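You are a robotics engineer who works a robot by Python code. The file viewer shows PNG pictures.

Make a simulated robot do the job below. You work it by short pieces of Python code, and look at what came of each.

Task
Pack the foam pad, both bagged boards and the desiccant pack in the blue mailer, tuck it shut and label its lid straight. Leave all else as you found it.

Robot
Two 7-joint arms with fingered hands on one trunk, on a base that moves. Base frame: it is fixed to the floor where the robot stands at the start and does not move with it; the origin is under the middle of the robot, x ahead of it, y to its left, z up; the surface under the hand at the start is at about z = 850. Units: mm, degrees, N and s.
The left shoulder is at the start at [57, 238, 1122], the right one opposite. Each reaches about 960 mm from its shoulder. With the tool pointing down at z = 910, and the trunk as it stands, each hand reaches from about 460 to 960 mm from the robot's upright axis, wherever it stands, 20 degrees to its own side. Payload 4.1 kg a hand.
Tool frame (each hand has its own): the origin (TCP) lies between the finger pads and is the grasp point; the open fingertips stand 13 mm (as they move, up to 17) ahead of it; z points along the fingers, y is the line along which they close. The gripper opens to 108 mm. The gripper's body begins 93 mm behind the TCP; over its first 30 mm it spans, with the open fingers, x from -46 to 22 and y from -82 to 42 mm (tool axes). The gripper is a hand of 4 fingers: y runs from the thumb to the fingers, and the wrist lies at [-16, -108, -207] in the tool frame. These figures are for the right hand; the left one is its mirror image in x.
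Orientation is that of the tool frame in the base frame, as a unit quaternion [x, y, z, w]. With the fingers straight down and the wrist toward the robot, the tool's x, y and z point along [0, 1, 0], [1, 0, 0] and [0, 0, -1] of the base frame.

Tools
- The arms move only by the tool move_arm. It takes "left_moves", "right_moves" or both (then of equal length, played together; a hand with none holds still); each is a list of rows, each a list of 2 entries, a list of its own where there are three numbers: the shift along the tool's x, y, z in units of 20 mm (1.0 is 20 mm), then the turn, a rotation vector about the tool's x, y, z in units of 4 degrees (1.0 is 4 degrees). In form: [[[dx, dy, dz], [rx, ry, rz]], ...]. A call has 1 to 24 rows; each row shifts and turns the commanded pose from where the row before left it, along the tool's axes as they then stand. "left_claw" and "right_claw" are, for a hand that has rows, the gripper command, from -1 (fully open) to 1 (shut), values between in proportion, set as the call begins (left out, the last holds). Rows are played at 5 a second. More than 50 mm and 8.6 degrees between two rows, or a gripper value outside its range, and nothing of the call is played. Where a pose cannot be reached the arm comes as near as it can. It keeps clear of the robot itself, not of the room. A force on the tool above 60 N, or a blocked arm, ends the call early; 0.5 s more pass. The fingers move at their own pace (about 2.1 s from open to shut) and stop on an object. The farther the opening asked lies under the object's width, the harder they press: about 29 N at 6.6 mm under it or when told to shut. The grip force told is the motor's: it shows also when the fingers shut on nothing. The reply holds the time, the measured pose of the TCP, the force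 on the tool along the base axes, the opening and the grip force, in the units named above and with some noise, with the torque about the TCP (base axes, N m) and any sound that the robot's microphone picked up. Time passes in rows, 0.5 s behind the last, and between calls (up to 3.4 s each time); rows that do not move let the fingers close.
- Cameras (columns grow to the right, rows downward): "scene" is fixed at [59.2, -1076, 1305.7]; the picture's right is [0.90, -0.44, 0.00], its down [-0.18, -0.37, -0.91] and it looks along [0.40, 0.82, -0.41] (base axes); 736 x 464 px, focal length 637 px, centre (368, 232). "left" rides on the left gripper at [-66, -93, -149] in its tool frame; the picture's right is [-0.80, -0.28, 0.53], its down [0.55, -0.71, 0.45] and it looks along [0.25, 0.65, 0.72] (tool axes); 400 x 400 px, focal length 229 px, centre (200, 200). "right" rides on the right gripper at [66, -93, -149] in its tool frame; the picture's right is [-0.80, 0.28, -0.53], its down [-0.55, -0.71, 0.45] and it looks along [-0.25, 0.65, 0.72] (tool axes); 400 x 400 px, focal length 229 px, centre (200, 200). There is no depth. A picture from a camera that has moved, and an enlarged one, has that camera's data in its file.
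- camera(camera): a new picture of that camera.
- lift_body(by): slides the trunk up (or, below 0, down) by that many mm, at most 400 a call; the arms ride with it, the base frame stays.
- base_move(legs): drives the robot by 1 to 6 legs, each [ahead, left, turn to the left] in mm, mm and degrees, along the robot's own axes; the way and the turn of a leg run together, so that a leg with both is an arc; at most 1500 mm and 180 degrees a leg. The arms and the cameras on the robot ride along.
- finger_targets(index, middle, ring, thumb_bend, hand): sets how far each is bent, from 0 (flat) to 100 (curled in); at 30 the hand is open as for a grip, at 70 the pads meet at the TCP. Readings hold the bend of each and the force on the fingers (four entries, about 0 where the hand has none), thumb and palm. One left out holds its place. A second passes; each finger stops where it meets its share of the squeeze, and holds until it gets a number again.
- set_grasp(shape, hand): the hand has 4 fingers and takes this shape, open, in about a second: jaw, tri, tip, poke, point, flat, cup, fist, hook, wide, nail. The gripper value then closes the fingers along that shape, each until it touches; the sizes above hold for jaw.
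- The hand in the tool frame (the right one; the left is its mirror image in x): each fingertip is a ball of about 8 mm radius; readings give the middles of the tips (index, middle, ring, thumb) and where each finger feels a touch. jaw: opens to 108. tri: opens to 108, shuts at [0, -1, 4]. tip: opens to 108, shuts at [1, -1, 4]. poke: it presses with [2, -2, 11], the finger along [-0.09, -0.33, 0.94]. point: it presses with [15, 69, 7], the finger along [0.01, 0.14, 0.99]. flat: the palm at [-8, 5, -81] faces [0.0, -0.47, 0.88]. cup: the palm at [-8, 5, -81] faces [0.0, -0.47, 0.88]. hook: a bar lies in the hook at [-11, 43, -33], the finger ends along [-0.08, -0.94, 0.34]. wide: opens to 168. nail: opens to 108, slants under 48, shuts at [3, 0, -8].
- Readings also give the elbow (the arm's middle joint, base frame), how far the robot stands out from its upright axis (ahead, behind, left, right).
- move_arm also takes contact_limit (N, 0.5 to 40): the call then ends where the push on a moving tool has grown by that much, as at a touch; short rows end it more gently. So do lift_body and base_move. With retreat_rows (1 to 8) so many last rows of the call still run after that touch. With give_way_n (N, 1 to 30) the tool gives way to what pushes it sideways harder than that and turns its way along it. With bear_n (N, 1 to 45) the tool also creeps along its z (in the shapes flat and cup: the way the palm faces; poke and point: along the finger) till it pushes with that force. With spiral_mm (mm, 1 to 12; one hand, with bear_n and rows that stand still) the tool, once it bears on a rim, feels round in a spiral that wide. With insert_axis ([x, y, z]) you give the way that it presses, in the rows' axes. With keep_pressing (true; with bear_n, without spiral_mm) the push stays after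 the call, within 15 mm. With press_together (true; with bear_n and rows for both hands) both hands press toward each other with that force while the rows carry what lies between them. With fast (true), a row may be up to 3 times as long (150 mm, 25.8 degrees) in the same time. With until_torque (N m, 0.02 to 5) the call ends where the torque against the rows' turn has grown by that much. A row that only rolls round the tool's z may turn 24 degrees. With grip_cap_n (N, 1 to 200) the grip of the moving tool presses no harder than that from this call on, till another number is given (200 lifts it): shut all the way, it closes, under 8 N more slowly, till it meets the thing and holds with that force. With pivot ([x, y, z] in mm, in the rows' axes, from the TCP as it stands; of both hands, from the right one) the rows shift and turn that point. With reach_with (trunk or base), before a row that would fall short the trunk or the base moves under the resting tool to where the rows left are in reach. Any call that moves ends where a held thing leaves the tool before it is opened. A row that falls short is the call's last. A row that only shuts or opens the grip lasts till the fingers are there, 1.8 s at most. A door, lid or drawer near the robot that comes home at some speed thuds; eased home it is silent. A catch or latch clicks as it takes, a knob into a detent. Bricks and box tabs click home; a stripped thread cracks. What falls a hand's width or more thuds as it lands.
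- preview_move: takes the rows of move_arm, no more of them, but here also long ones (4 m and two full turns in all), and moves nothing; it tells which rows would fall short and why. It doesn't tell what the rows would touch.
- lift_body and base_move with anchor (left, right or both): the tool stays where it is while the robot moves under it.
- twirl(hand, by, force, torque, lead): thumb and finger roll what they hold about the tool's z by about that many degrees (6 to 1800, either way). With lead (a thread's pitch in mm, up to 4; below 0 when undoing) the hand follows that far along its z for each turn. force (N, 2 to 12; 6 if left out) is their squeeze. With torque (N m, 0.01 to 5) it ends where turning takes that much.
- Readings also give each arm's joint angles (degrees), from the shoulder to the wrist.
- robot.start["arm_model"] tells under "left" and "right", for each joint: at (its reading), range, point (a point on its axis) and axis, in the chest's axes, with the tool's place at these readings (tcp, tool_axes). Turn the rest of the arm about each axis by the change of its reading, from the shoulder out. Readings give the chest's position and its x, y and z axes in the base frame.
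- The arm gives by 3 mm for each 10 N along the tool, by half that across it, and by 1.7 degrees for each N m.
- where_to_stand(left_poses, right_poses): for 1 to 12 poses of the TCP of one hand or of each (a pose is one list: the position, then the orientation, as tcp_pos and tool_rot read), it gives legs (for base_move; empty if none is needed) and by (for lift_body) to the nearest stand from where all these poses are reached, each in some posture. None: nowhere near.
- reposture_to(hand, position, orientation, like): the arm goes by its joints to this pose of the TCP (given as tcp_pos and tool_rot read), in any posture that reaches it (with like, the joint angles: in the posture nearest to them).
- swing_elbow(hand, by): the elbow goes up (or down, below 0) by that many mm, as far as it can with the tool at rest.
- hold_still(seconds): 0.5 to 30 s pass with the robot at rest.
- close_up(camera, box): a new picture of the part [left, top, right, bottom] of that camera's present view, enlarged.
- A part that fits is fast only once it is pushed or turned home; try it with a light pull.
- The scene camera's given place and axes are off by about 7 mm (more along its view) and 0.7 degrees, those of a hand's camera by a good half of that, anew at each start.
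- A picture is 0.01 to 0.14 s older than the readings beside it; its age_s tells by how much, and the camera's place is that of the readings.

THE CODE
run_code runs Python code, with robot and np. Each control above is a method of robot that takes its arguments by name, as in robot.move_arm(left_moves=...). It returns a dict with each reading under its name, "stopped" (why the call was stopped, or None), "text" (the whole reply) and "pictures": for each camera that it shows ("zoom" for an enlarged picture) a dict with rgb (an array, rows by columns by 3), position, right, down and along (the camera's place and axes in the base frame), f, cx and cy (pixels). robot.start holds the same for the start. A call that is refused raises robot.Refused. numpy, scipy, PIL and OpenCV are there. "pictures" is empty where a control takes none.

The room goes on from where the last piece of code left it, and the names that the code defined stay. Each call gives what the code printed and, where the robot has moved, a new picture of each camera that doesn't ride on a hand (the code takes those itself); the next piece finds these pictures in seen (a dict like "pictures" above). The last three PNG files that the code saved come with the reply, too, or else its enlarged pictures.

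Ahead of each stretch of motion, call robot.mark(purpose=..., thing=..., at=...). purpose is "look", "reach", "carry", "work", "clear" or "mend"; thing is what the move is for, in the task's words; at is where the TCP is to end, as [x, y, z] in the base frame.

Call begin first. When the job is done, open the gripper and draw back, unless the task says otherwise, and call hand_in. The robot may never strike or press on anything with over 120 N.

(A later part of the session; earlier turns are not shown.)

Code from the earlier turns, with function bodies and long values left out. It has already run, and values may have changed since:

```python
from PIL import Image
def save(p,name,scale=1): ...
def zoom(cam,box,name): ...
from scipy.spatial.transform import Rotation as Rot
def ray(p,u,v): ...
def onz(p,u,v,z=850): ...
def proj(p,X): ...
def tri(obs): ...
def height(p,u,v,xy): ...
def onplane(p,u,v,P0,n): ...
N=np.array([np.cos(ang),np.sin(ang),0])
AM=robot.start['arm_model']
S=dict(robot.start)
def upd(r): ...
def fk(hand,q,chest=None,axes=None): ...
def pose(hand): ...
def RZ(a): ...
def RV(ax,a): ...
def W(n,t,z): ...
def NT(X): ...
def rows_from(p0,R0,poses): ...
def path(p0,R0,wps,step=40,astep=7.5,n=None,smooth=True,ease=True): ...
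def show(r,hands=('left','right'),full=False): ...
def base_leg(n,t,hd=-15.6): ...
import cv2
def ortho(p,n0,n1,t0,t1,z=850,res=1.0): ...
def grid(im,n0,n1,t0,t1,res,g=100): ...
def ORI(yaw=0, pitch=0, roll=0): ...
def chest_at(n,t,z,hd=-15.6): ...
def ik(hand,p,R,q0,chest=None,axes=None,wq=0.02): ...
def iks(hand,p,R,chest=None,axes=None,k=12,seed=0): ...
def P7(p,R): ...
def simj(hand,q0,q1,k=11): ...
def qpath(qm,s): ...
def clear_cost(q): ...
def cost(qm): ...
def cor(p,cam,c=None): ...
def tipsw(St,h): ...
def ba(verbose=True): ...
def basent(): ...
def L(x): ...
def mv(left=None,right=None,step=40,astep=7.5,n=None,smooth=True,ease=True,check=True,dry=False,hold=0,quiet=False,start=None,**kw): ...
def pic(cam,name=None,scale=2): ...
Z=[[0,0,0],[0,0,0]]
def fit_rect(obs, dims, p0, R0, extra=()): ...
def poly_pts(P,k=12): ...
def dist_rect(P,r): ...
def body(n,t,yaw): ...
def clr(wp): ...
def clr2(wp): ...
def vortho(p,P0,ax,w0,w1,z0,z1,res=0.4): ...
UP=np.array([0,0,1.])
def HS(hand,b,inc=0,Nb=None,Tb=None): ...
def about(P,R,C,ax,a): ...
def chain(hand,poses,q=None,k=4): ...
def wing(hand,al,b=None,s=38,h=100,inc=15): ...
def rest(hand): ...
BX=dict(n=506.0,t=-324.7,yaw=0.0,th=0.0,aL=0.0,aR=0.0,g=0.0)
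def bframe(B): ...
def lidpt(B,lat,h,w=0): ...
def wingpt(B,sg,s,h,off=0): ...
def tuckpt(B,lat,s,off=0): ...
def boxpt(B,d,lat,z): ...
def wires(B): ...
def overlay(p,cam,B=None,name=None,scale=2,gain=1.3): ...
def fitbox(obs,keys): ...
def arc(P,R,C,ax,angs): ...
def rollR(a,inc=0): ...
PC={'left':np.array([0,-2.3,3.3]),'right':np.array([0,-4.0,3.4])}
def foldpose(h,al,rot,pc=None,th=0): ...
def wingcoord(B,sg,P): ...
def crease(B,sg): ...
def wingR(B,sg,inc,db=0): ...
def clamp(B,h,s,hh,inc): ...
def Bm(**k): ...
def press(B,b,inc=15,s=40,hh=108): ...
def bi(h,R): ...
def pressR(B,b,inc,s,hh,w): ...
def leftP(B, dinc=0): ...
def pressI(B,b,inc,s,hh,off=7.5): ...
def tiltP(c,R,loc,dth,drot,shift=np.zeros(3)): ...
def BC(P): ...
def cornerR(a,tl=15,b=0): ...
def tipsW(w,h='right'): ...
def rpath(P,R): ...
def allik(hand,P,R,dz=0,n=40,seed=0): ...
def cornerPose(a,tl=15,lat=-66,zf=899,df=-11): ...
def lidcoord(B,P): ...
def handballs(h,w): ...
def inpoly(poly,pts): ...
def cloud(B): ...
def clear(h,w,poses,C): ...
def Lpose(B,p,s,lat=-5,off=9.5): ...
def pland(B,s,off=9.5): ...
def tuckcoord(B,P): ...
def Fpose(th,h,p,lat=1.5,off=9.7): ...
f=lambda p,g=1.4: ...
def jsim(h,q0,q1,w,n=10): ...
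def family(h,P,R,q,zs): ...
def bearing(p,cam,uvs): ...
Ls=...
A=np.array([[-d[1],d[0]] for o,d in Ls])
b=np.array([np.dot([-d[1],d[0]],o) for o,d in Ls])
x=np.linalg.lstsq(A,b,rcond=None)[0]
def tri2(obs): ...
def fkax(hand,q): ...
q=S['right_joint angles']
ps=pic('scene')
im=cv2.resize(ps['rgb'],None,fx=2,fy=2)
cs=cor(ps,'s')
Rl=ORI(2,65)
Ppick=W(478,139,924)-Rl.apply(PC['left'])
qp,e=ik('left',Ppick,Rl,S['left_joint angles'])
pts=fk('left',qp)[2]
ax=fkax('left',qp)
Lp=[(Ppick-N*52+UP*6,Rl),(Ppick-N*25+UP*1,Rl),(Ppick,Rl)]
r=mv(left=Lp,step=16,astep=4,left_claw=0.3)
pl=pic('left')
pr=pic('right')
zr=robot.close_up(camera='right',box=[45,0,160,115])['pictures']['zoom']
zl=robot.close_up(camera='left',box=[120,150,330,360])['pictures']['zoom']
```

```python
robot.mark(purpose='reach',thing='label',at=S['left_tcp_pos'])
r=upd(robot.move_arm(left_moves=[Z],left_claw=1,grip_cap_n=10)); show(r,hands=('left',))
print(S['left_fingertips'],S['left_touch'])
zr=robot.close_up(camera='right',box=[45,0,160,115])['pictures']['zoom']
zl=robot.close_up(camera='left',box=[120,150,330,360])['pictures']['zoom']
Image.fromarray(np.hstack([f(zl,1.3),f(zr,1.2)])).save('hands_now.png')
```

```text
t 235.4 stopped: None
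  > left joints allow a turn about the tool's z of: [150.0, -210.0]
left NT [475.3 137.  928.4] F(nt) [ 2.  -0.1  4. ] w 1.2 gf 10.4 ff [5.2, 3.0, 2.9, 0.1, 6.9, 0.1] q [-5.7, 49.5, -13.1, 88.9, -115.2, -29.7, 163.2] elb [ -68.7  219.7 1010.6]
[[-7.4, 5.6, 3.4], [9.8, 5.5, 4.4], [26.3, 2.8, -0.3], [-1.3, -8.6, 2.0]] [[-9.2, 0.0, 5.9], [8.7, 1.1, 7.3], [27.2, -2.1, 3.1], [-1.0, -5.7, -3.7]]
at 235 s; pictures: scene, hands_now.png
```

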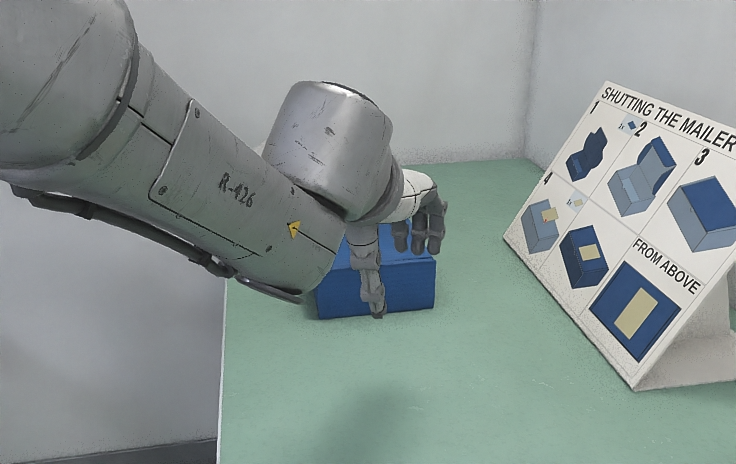

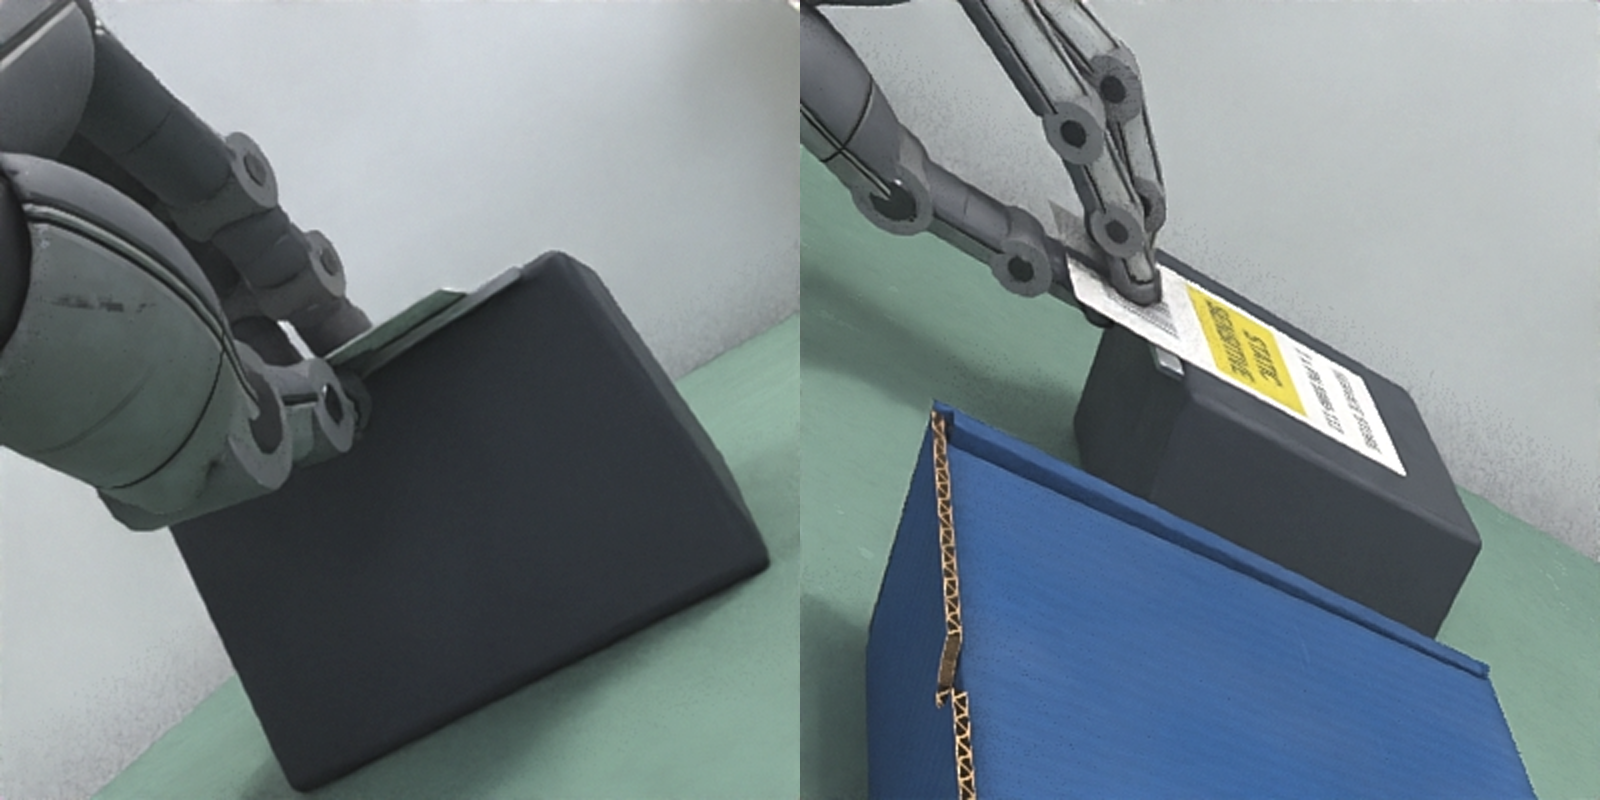

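```python
pL,RL=pose('left')
robot.mark(purpose='work',thing='label',at=[float(v) for v in pL+UP*22-N*12])
r=mv(left=[(pL+UP*6-N*2,RL),(pL+UP*22-N*12,RL)],n=6,contact_limit=14)
print(S['left_fingertips'],S['left_touch'])
zr=robot.close_up(camera='right',box=[45,0,160,115])['pictures']['zoom']
zl=robot.close_up(camera='left',box=[120,150,330,360])['pictures']['zoom']
Image.fromarray(np.hstack([f(zl,1.3),f(zr,1.2)])).save('hands_now.png')
```

```text
t 237.1 stopped: None
  > left joints allow a turn about the tool's z of: [140.0, -280.0]
left NT [464.5 139.2 950.2] F(nt) [-0.8 -0.   0.7] w 0.0 gf 10.0 ff [4.3, 2.2, 0.0, 0.0, 6.9, 0.1] q [-8.3, 50.3, -10.5, 93.4, -111.9, -27.5, 160.0] elb [ -86.3  224.9 1019.6]
[[-9.3, 4.5, 4.1], [10.7, 4.3, 4.2], [27.9, 2.4, -0.6], [-1.1, -7.9, 1.7]] [[-8.3, -0.9, 2.9], [10.3, -0.9, 2.0], None, [-1.3, -1.0, 2.7]]
at 237 s; pictures: scene, hands_now.png
```

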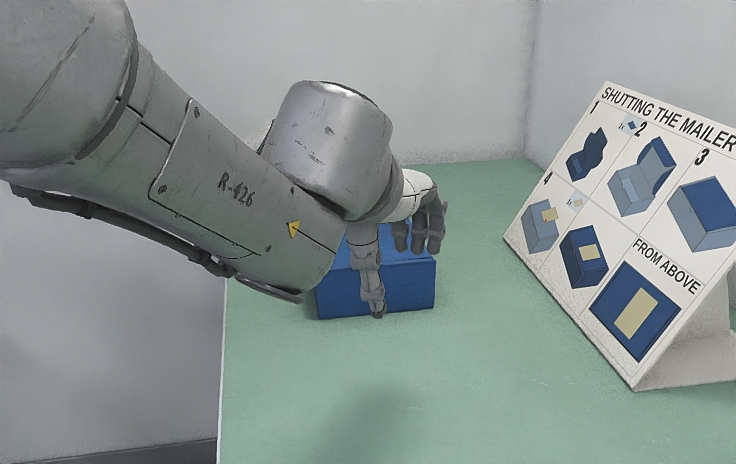

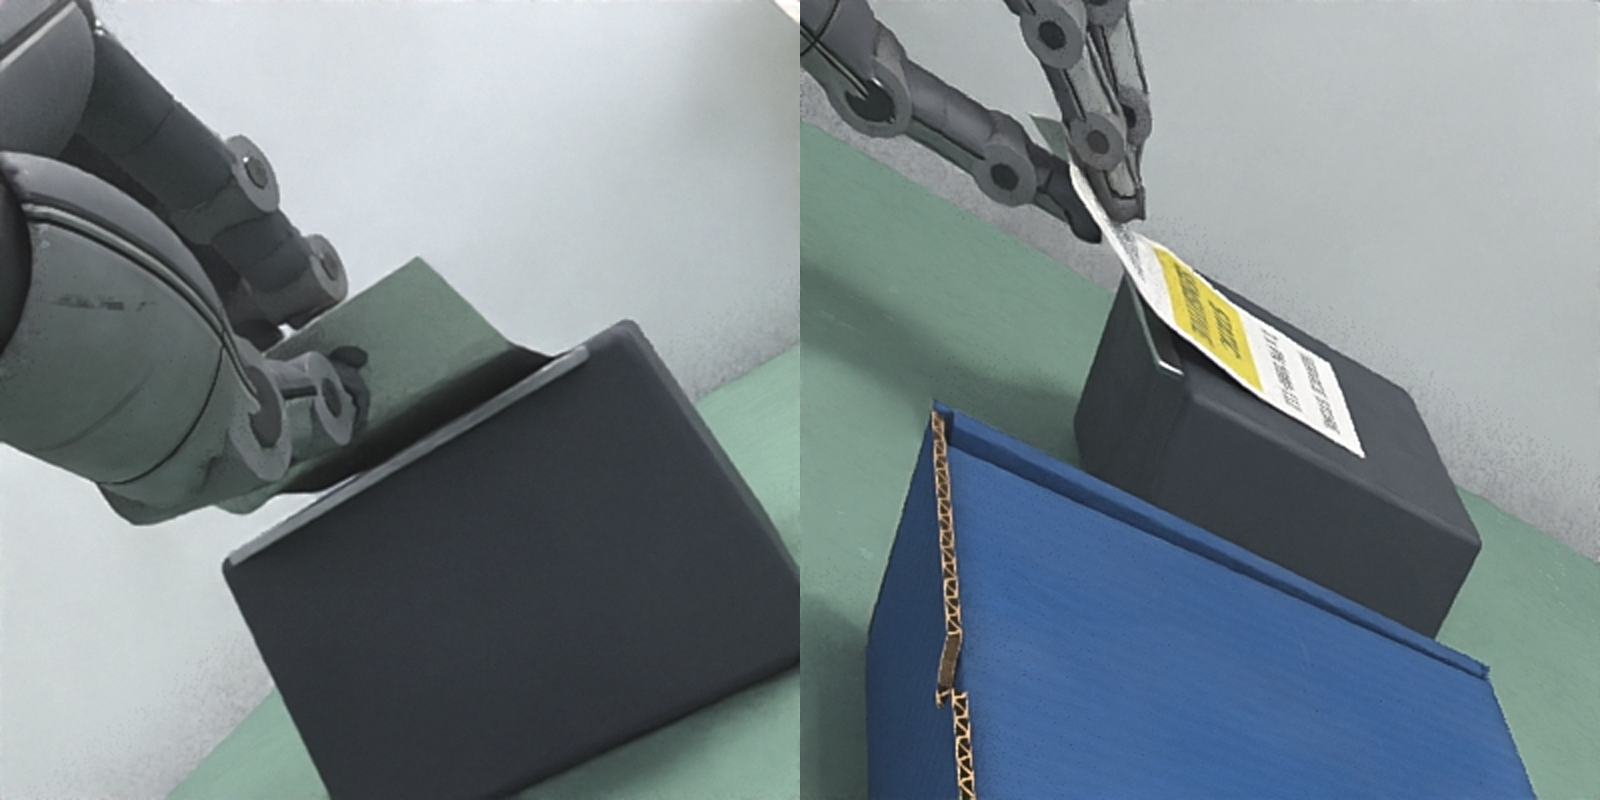

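```python
pL,RL=pose('left'); pR,RR=pose('right')
Rpl=ORI(BX['yaw'],65); Ph=boxpt(BX,112,0,1018)
Lp=[(pL+UP*38-N*10,RL),(W(452,95,1020),RL),(Ph,Rpl)]
Rp=[(boxpt(BX,5,-105,1005),ORI(55,12))]
robot.mark(purpose='carry',thing='label',at=[float(v) for v in boxpt(BX,112,0,965)])
r=mv(left=Lp,right=Rp,step=28,right_claw=0.9); print(S['stands out'])
pr=pic('right'); pl=pic('left'); ps=pic('scene')
Image.fromarray(np.hstack([overlay(pl,'l',gain=1.2),overlay(pr,'r',gain=1.2)])).save('hands_now.png')
```

```text
t 241.0 stopped: None
  > left joints allow a turn about the tool's z of: [300.0, -40.0]
  > right joints allow a turn about the tool's z of: [180.0, -80.0]
left NT [ 463.5 -146.6 1018.8] F(nt) [-0.5 -0.4 -0.2] w 0.0 gf 10.4 ff [4.4, 2.6, 0.0, 0.0, 7.1, 0.0] q [-1.2, 15.1, -25.8, 112.8, -74.9, -29.0, 81.6] elb [-48.   17.4 895.5]
right NT [ 571.5 -252.8 1004.8] F(nt) [-0.   0.1 -0.2] w 6.0 gf 0.1 ff [0.0, 0.1, 0.0, 0.1, 0.0, 0.1] q [96.1, 37.2, -116.9, 89.8, 21.8, -5.7, 87.7] elb [ 322.3 -629.8 1345.8]
[766.0, 289.0, 398.0, 405.0]
at 241 s; pictures: scene, hands_now.png
```

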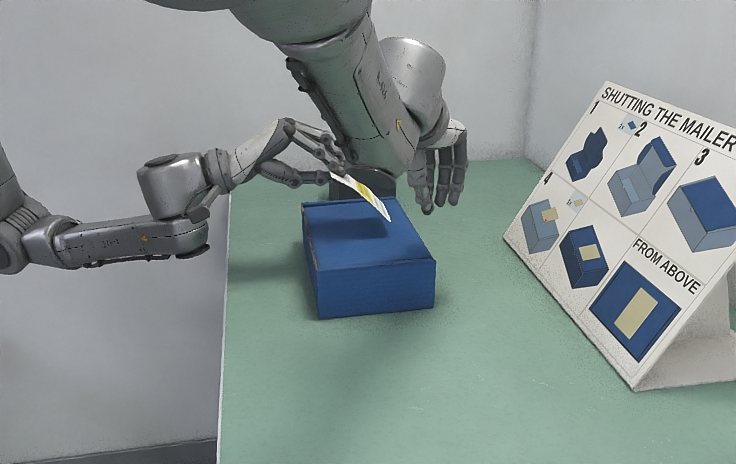

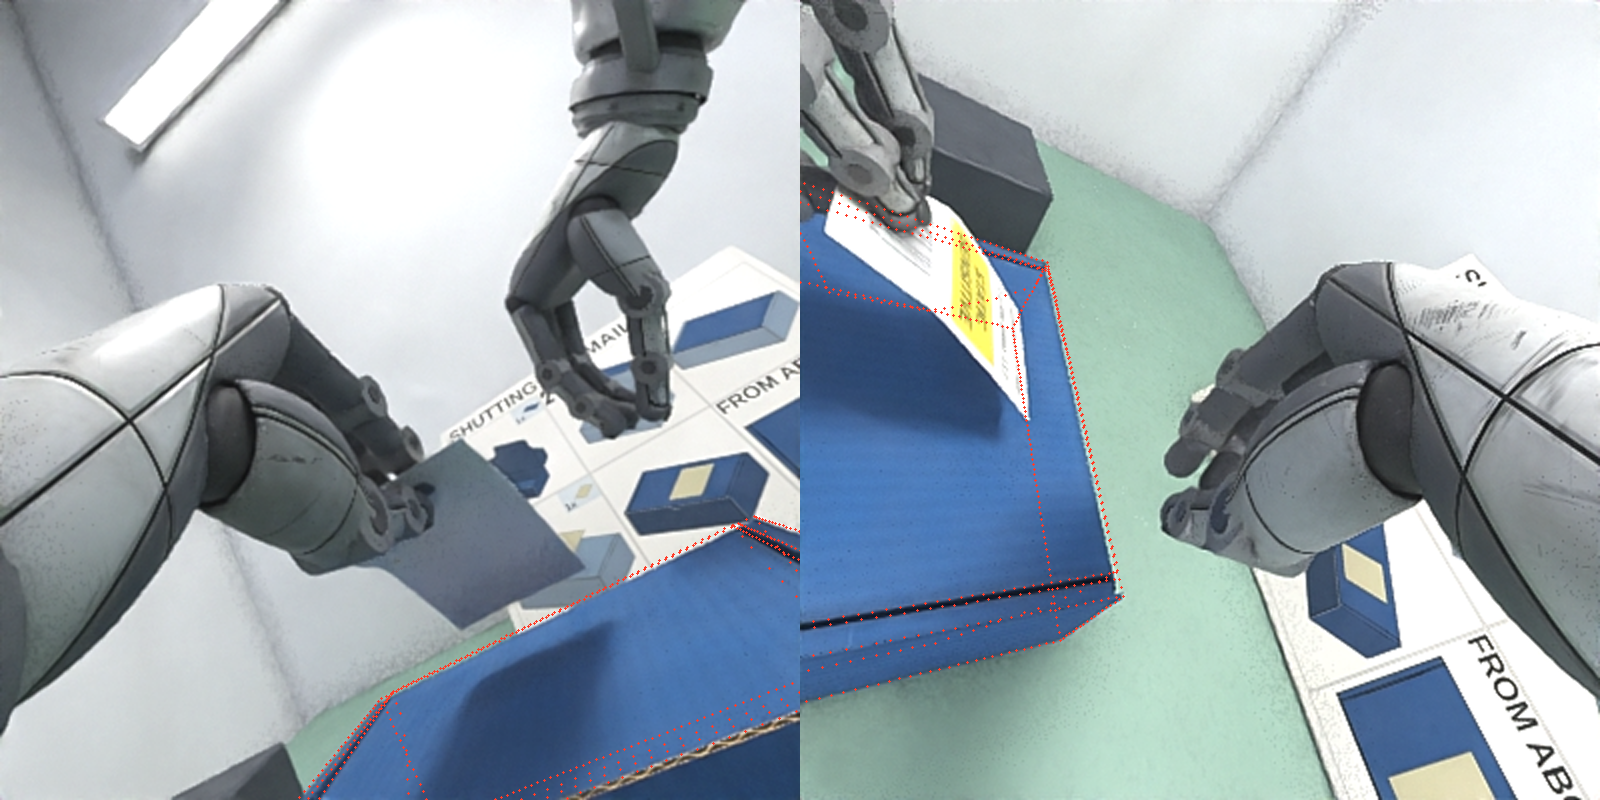

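```python
zl=robot.close_up(camera='left',box=[175,200,305,330])['pictures']['zoom']
zr=robot.close_up(camera='right',box=[0,80,140,220])['pictures']['zoom']
z=robot.close_up(camera='scene',box=[270,150,500,325])['pictures']['zoom']
Image.fromarray(np.hstack([f(zl,1.2),f(zr,1.0)])).save('hands_now.png'); overlay(z,'s',name='sz_now.png',gain=1.1);
```

```text
at 241 s; pictures: hands_now.png, sz_now.png
```

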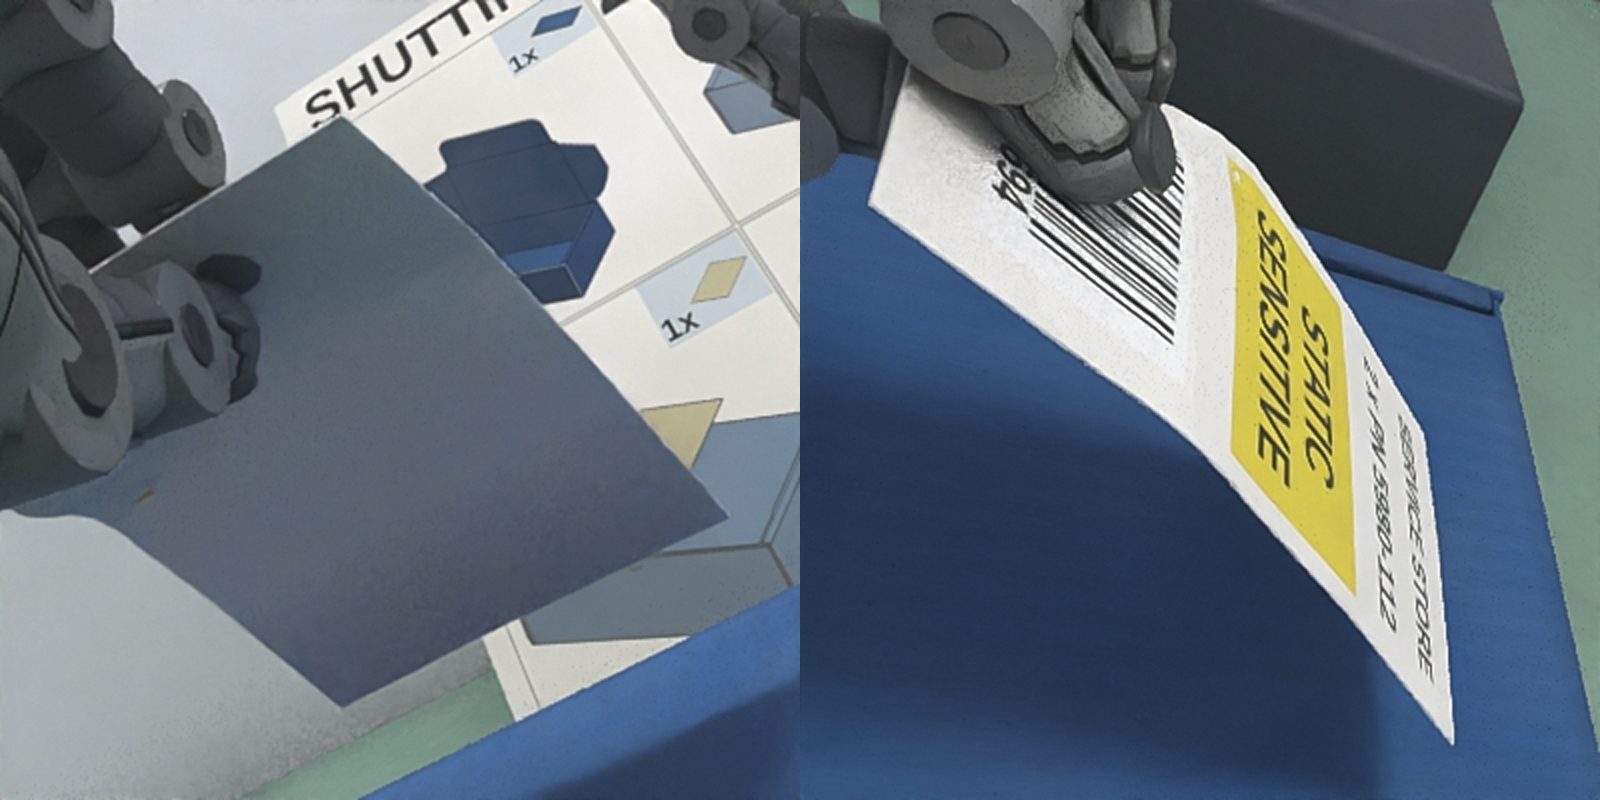

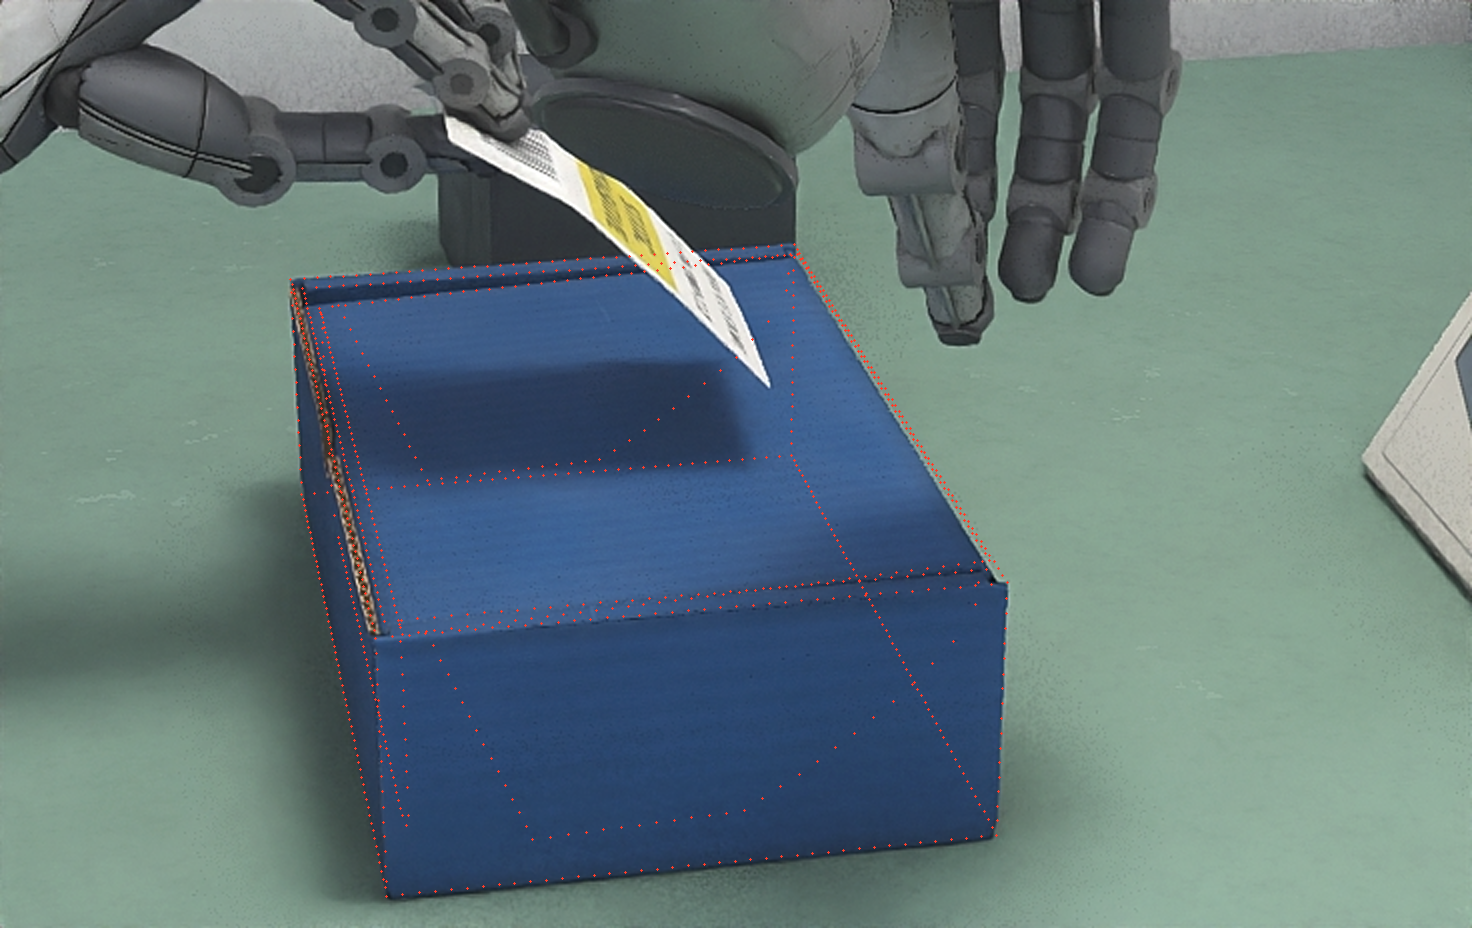

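```python
obs=[(z,'s',387/2,898/2,lambda B:boxpt(B,159.5,-124,851)),(z,'s',996/2,837/2,lambda B:boxpt(B,-1.5,-124,851)),
     (z,'s',1007/2,582/2,lambda B:boxpt(B,-1.5,-124,925)),(z,'s',374/2,636/2,lambda B:boxpt(B,159.5,-124,925)),
     (z,'s',291/2,280/2,lambda B:boxpt(B,159.5,124,925)),(z,'s',795/2,244/2,lambda B:boxpt(B,-1.5,124,925)),
     (zr,'r',704/2,291/2,lambda B:boxpt(B,-1.5,124,925)),(pr,'r',322/2,597/2,lambda B:boxpt(B,-1.5,-124,925))]
fitbox(obs,['n','t','yaw']); O_,Nb,Tb=bframe(BX)
LC={}
for nm,o in {'nr':[(zl,'l',341/2,116/2),(zr,'r',68/2,204/2),(z,'s',448/2,140/2)],
             'fr':[(zl,'l',728/2,518/2),(zr,'r',654/2,746/2),(z,'s',770/2,387/2)],
             'fl':[(zl,'l',342/2,708/2),(zr,'r',625/2,433/2),(z,'s',727/2,283/2)]}.items():
    X,e=tri2(o); LC[nm]=X; print(nm,BC(X),round(e,1),[BC(tri2(p_)[0]) for p_ in ([o[0],o[1]],[o[0],o[2]])])
v=LC['fl']-LC['fr']; print('far edge len',np.linalg.norm(v),'yaw',np.degrees(np.arctan2(-v@Nb,v@Tb)),'roll',np.degrees(np.arcsin(v[2]/np.linalg.norm(v))))
v=LC['fr']-LC['nr']; print('side len',np.linalg.norm(v),'yaw',np.degrees(np.arctan2(v@Tb,v@Nb)),'pitch',np.degrees(np.arcsin(v[2]/np.linalg.norm(v))))
print(BC(pose('left')[0]),BC(tipsw(S,'left')))
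```

```text
{'n': 576.9, 't': -145.7, 'yaw': -0.4, 'th': 92.5, 'aL': 89.0, 'aR': 89.0, 'g': 88.0} [-0.4 -0.5 -0.1 -0.4 -0.2  0.3  0.1  0.5 -0.3 -0.1 -0.5  0.2  0.5  0.6
  0.7 -0.3]
nr [ 127.4  -36.1 1021.8] 0.7 [array([ 127.4,  -36.2, 1021.4]), array([ 127.2,  -35.8, 1022. ])]
fr [ 42.1 -40.4 947.2] 0.4 [array([ 42. , -40.4, 946.9]), array([ 42. , -40. , 947.3])]
fl [ 38.4  35.6 947.8] 0.7 [array([ 38.2,  35.6, 947.3]), array([ 38.4,  35.7, 947.9])]
far edge len 76.0283552686741 yaw -2.767083157877312 roll 0.43912920821283985
side len 113.37705486585025 yaw -2.834116792180106 pitch -41.14301988343903
[ 113.4   -1.6 1018.8] [[ 107.8  -10.9 1021.2]
 [ 107.     8.5 1021.2]
 [ 112.9   26.3 1021.1]
 [ 115.2   -2.8 1010.9]]
at 241 s; pictures: none, as the robot has not moved
```

```python
pL,RL=pose('left'); pR,RR=pose('right')
PIN=np.array([0,-1.,3.]); pin=pL+RL.apply(PIN); far=(LC['fl']+LC['fr'])/2
Q=RZ(2.8); R1=Q*RL; rel=Q.apply(far-pin)
pin1=boxpt(BX,20.5,0,926.5)-rel; print(BC(pin),BC(pin1))
lat=BC(pin1)[1]
def Ppin(P,dp=0): R=RV(Tb,dp)*R1; return P-R.apply(PIN),R
Lp=[Ppin(pin1+UP*8),Ppin(pin1),Ppin(boxpt(BX,101.5,lat,983),1),Ppin(boxpt(BX,108.5,lat,968),2),Ppin(boxpt(BX,112,lat,955),3)]
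print([np.degrees(np.arccos(-x[1].apply([0,0,1])[2])).round(1) for x in Lp])
TPr=np.array(S['right_fingertips']); print(TPr)
Rpr=ORI(55,8); print(Rpr.apply(TPr)@np.array([-Nb,Tb,UP]).T)
Rp=[(boxpt(BX,22,-12,975),Rpr)]
mv(left=Lp,right=Rp,step=9,astep=3,n=14,dry=True)
clear('left',0,Lp[-1:],cloud(BX))
```

```text
[ 111.1   -1.7 1016.6] [ 91.3  -2.7 995.6]
[np.float64(64.9), np.float64(64.9), np.float64(63.9), np.float64(62.9), np.float64(61.9)]
[[  8.8  10.6   4. ]
 [ -9.9  11.4   3.6]
 [-28.1  11.1   0.7]
 [  0.7 -11.9   3.5]]
[[  1.   14.1  -2.5]
 [-14.8   4.1  -2. ]
 [-29.4  -6.8   0.9]
 [  7.   -8.9  -5.1]]
14 rows every row is in reach
left fingertips at the last pose, as now bent (base frame): [[410.0, -276.0, 959.0], [416.0, -257.0, 960.0], [413.0, -238.0, 960.0], [405.0, -266.0, 950.0]]
right fingertips at the last pose, as now bent (base frame): [[494.0, -288.0, 973.0], [507.0, -302.0, 973.0], [518.0, -316.0, 977.0], [483.0, -307.0, 971.0]]
0 [114.2  -2.8 957.3] clr 12 thumb z-35 wall table 46
at 241 s; pictures: scene
```

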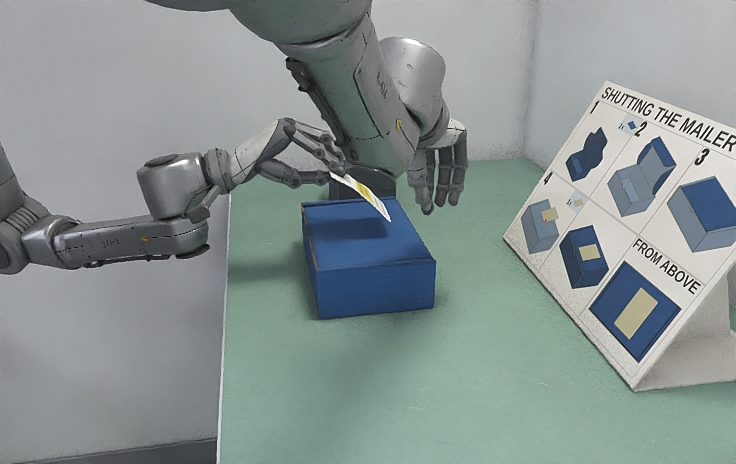

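```python
Rpr=ORI(55,2); Rp=[(boxpt(BX,26,-10,972),Rpr)]
robot.mark(purpose='carry',thing='label',at=[float(v) for v in Lp[-1][0]])
r=mv(left=Lp,right=Rp,step=9,astep=3,n=14)
pr=pic('right'); pl=pic('left'); ps=pic('scene')
z=robot.close_up(camera='scene',box=[270,170,480,310])['pictures']['zoom']
def labwire(im,p,cam,scale=2,d0=20.5):
    q=cor(p,cam); cs=[lidpt(BX,l,h,-1.5) for l,h in[(-38,d0),(38,d0),(38,d0+114),(-38,d0+114),(-38,d0)]]
    for a_,b_ in zip(cs[:-1],cs[1:]):
        for u,v in proj(q,np.linspace(a_,b_,20))*scale: cv2.circle(im,(int(u),int(v)),2,(255,40,40),-1)
    return im
Image.fromarray(np.hstack([labwire(f(pl,1.2),pl,'l'),labwire(f(pr,1.1),pr,'r')])).save('hands_now.png'); Image.fromarray(labwire(f(z,1.1),z,'s')).save('sz_now.png')
```

```text
t 244.3 stopped: None
  > left joints allow a turn about the tool's z of: [300.0, -50.0]
  > right joints allow a turn about the tool's z of: [110.0, -60.0]
left NT [ 463.  -145.3  958.5] F(nt) [0.1 0.5 0. ] w 0.0 gf 9.9 ff [3.6, 2.3, 0.0, 0.0, 6.4, 0.1] q [-3.3, 13.5, -25.4, 105.3, -86.4, -29.2, 93.5] elb [-58.1   8.5 891.3]
right NT [ 549.6 -155.   972. ] F(nt) [ 0.2 -0.1  1. ] w 6.0 gf 0.0 ff [0.1, 0.0, 0.0, 0.1, 0.1, 0.1] q [108.4, 15.5, -132.9, 80.1, 39.8, -0.5, 94.1] elb [ 322.5 -475.  1380.1]
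at 244 s; pictures: scene, hands_now.png, sz_now.png
```

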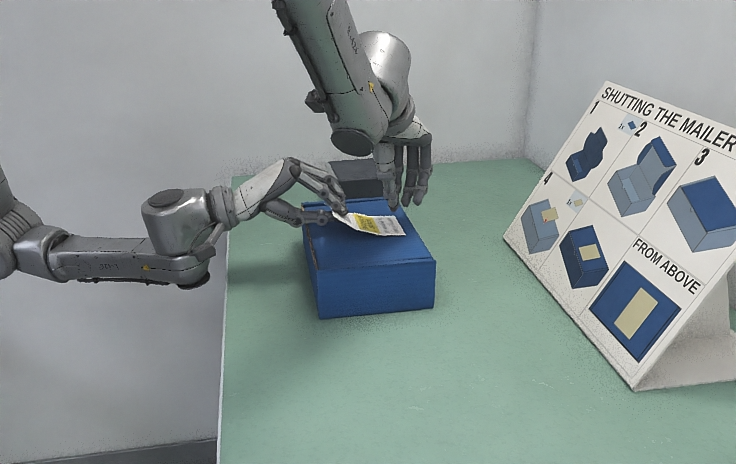

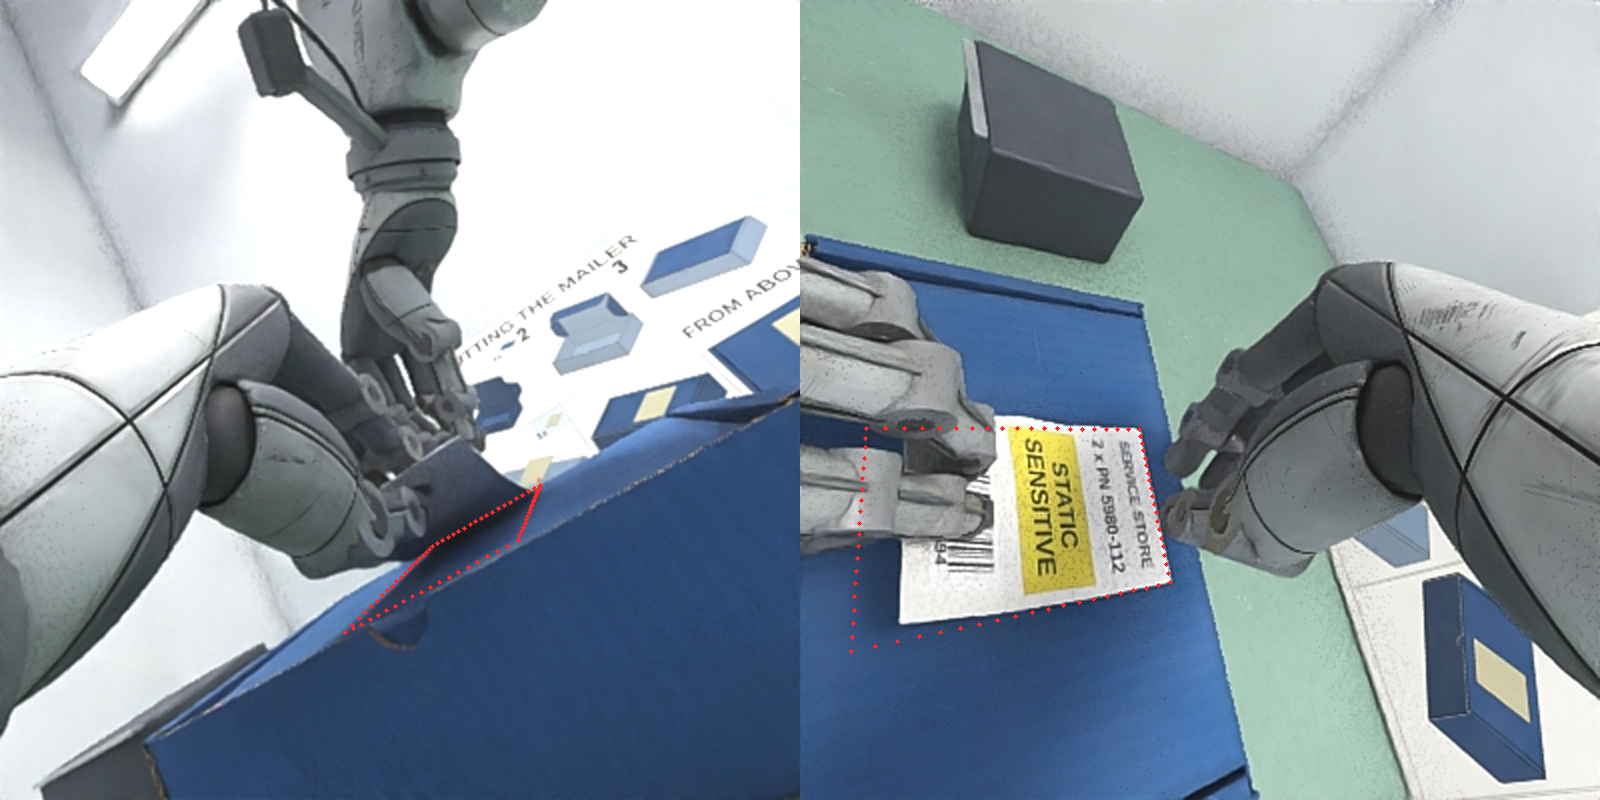

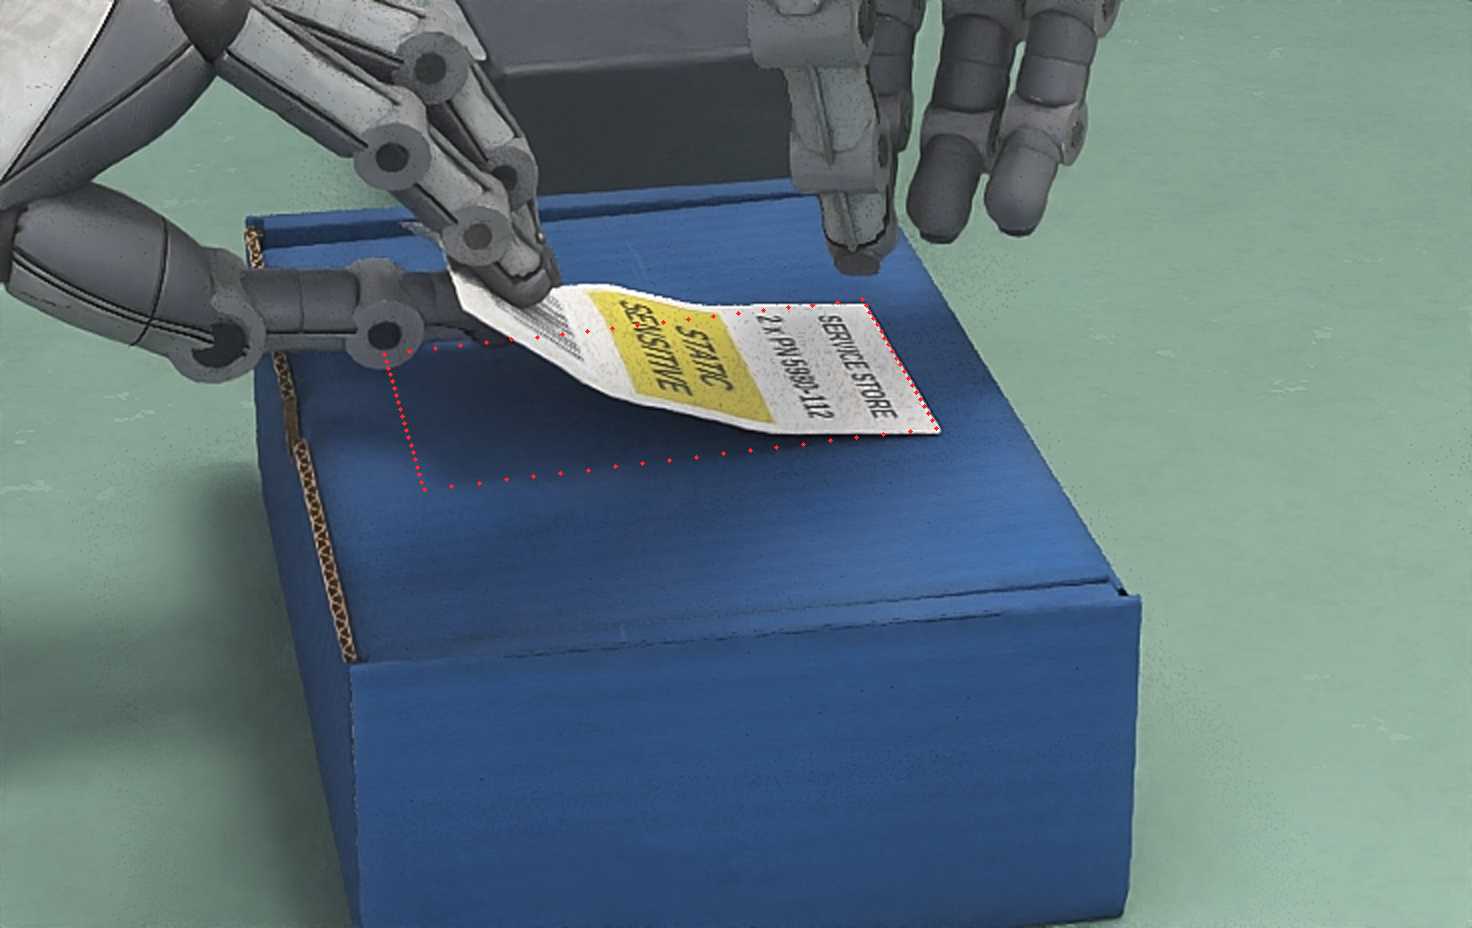

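```python
Pp=boxpt(BX,42,-3,932)
robot.mark(purpose='work',thing='label',at=[float(v) for v in boxpt(BX,42,-3,938)])
r=mv(right=[(boxpt(BX,40,-4,952),Rpr),(Pp,Rpr)],n=10,ease=False,contact_limit=4); show(r,hands=('left',))
print(BC(tipsw(S,'right')),S['right_touch'])
pr=pic('right'); pl=pic('left')
z=robot.close_up(camera='scene',box=[270,170,480,310])['pictures']['zoom']
Image.fromarray(np.hstack([labwire(f(pl,1.2),pl,'l'),labwire(f(pr,1.1),pr,'r')])).save('hands_now.png'); Image.fromarray(labwire(f(z,1.1),z,'s')).save('sz_now.png')
```

```text
t 246.9 stopped: stopped in row 10 (right hand): the force on the tool changed by as much as was asked; the commanded pose now lies on the row's line, as far along as the tool got
  > right joints allow a turn about the tool's z of: [120.0, -60.0]
  > stopped in row 10 (right hand): the force on the tool changed by as much as was asked; the commanded pose now lies on the row's line, as far along as the tool got
right NT [ 535.1 -148.8  939.9] F(nt) [-0.2  1.   0.6] w 6.6 gf 0.0 ff [0.1, 0.0, 0.0, 0.1, 0.0, 0.1] q [103.9, 15.1, -129.6, 80.4, 37.4, -4.7, 92.6] elb [ 332.  -481.1 1348.8]
t 246.9 stopped: stopped in row 10 (right hand): the force on the tool changed by as much as was asked; the commanded pose now lies on the row's line, as far along as the tool got
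  > right joints allow a turn about the tool's z of: [120.0, -60.0]
  > stopped in row 10 (right hand): the force on the tool changed by as much as was asked; the commanded pose now lies on the row's line, as far along as the tool got
left NT [ 463.  -145.3  958.5] F(nt) [ 0.9 -1.  -0.5] w 0.0 gf 9.8 ff [3.9, 2.8, 0.0, 0.0, 6.7, 0.0] q [-3.3, 13.5, -25.4, 105.3, -86.3, -29.2, 93.5] elb [-58.1   8.5 891.3]
[[ 42.9  10.5 936.3]
 [ 27.1   0.6 936.7]
 [ 12.2 -10.  939.5]
 [ 48.9 -12.7 936. ]] [None, None, [-31.3, 42.8, 2.0], None]
at 247 s; pictures: scene, hands_now.png, sz_now.png
```

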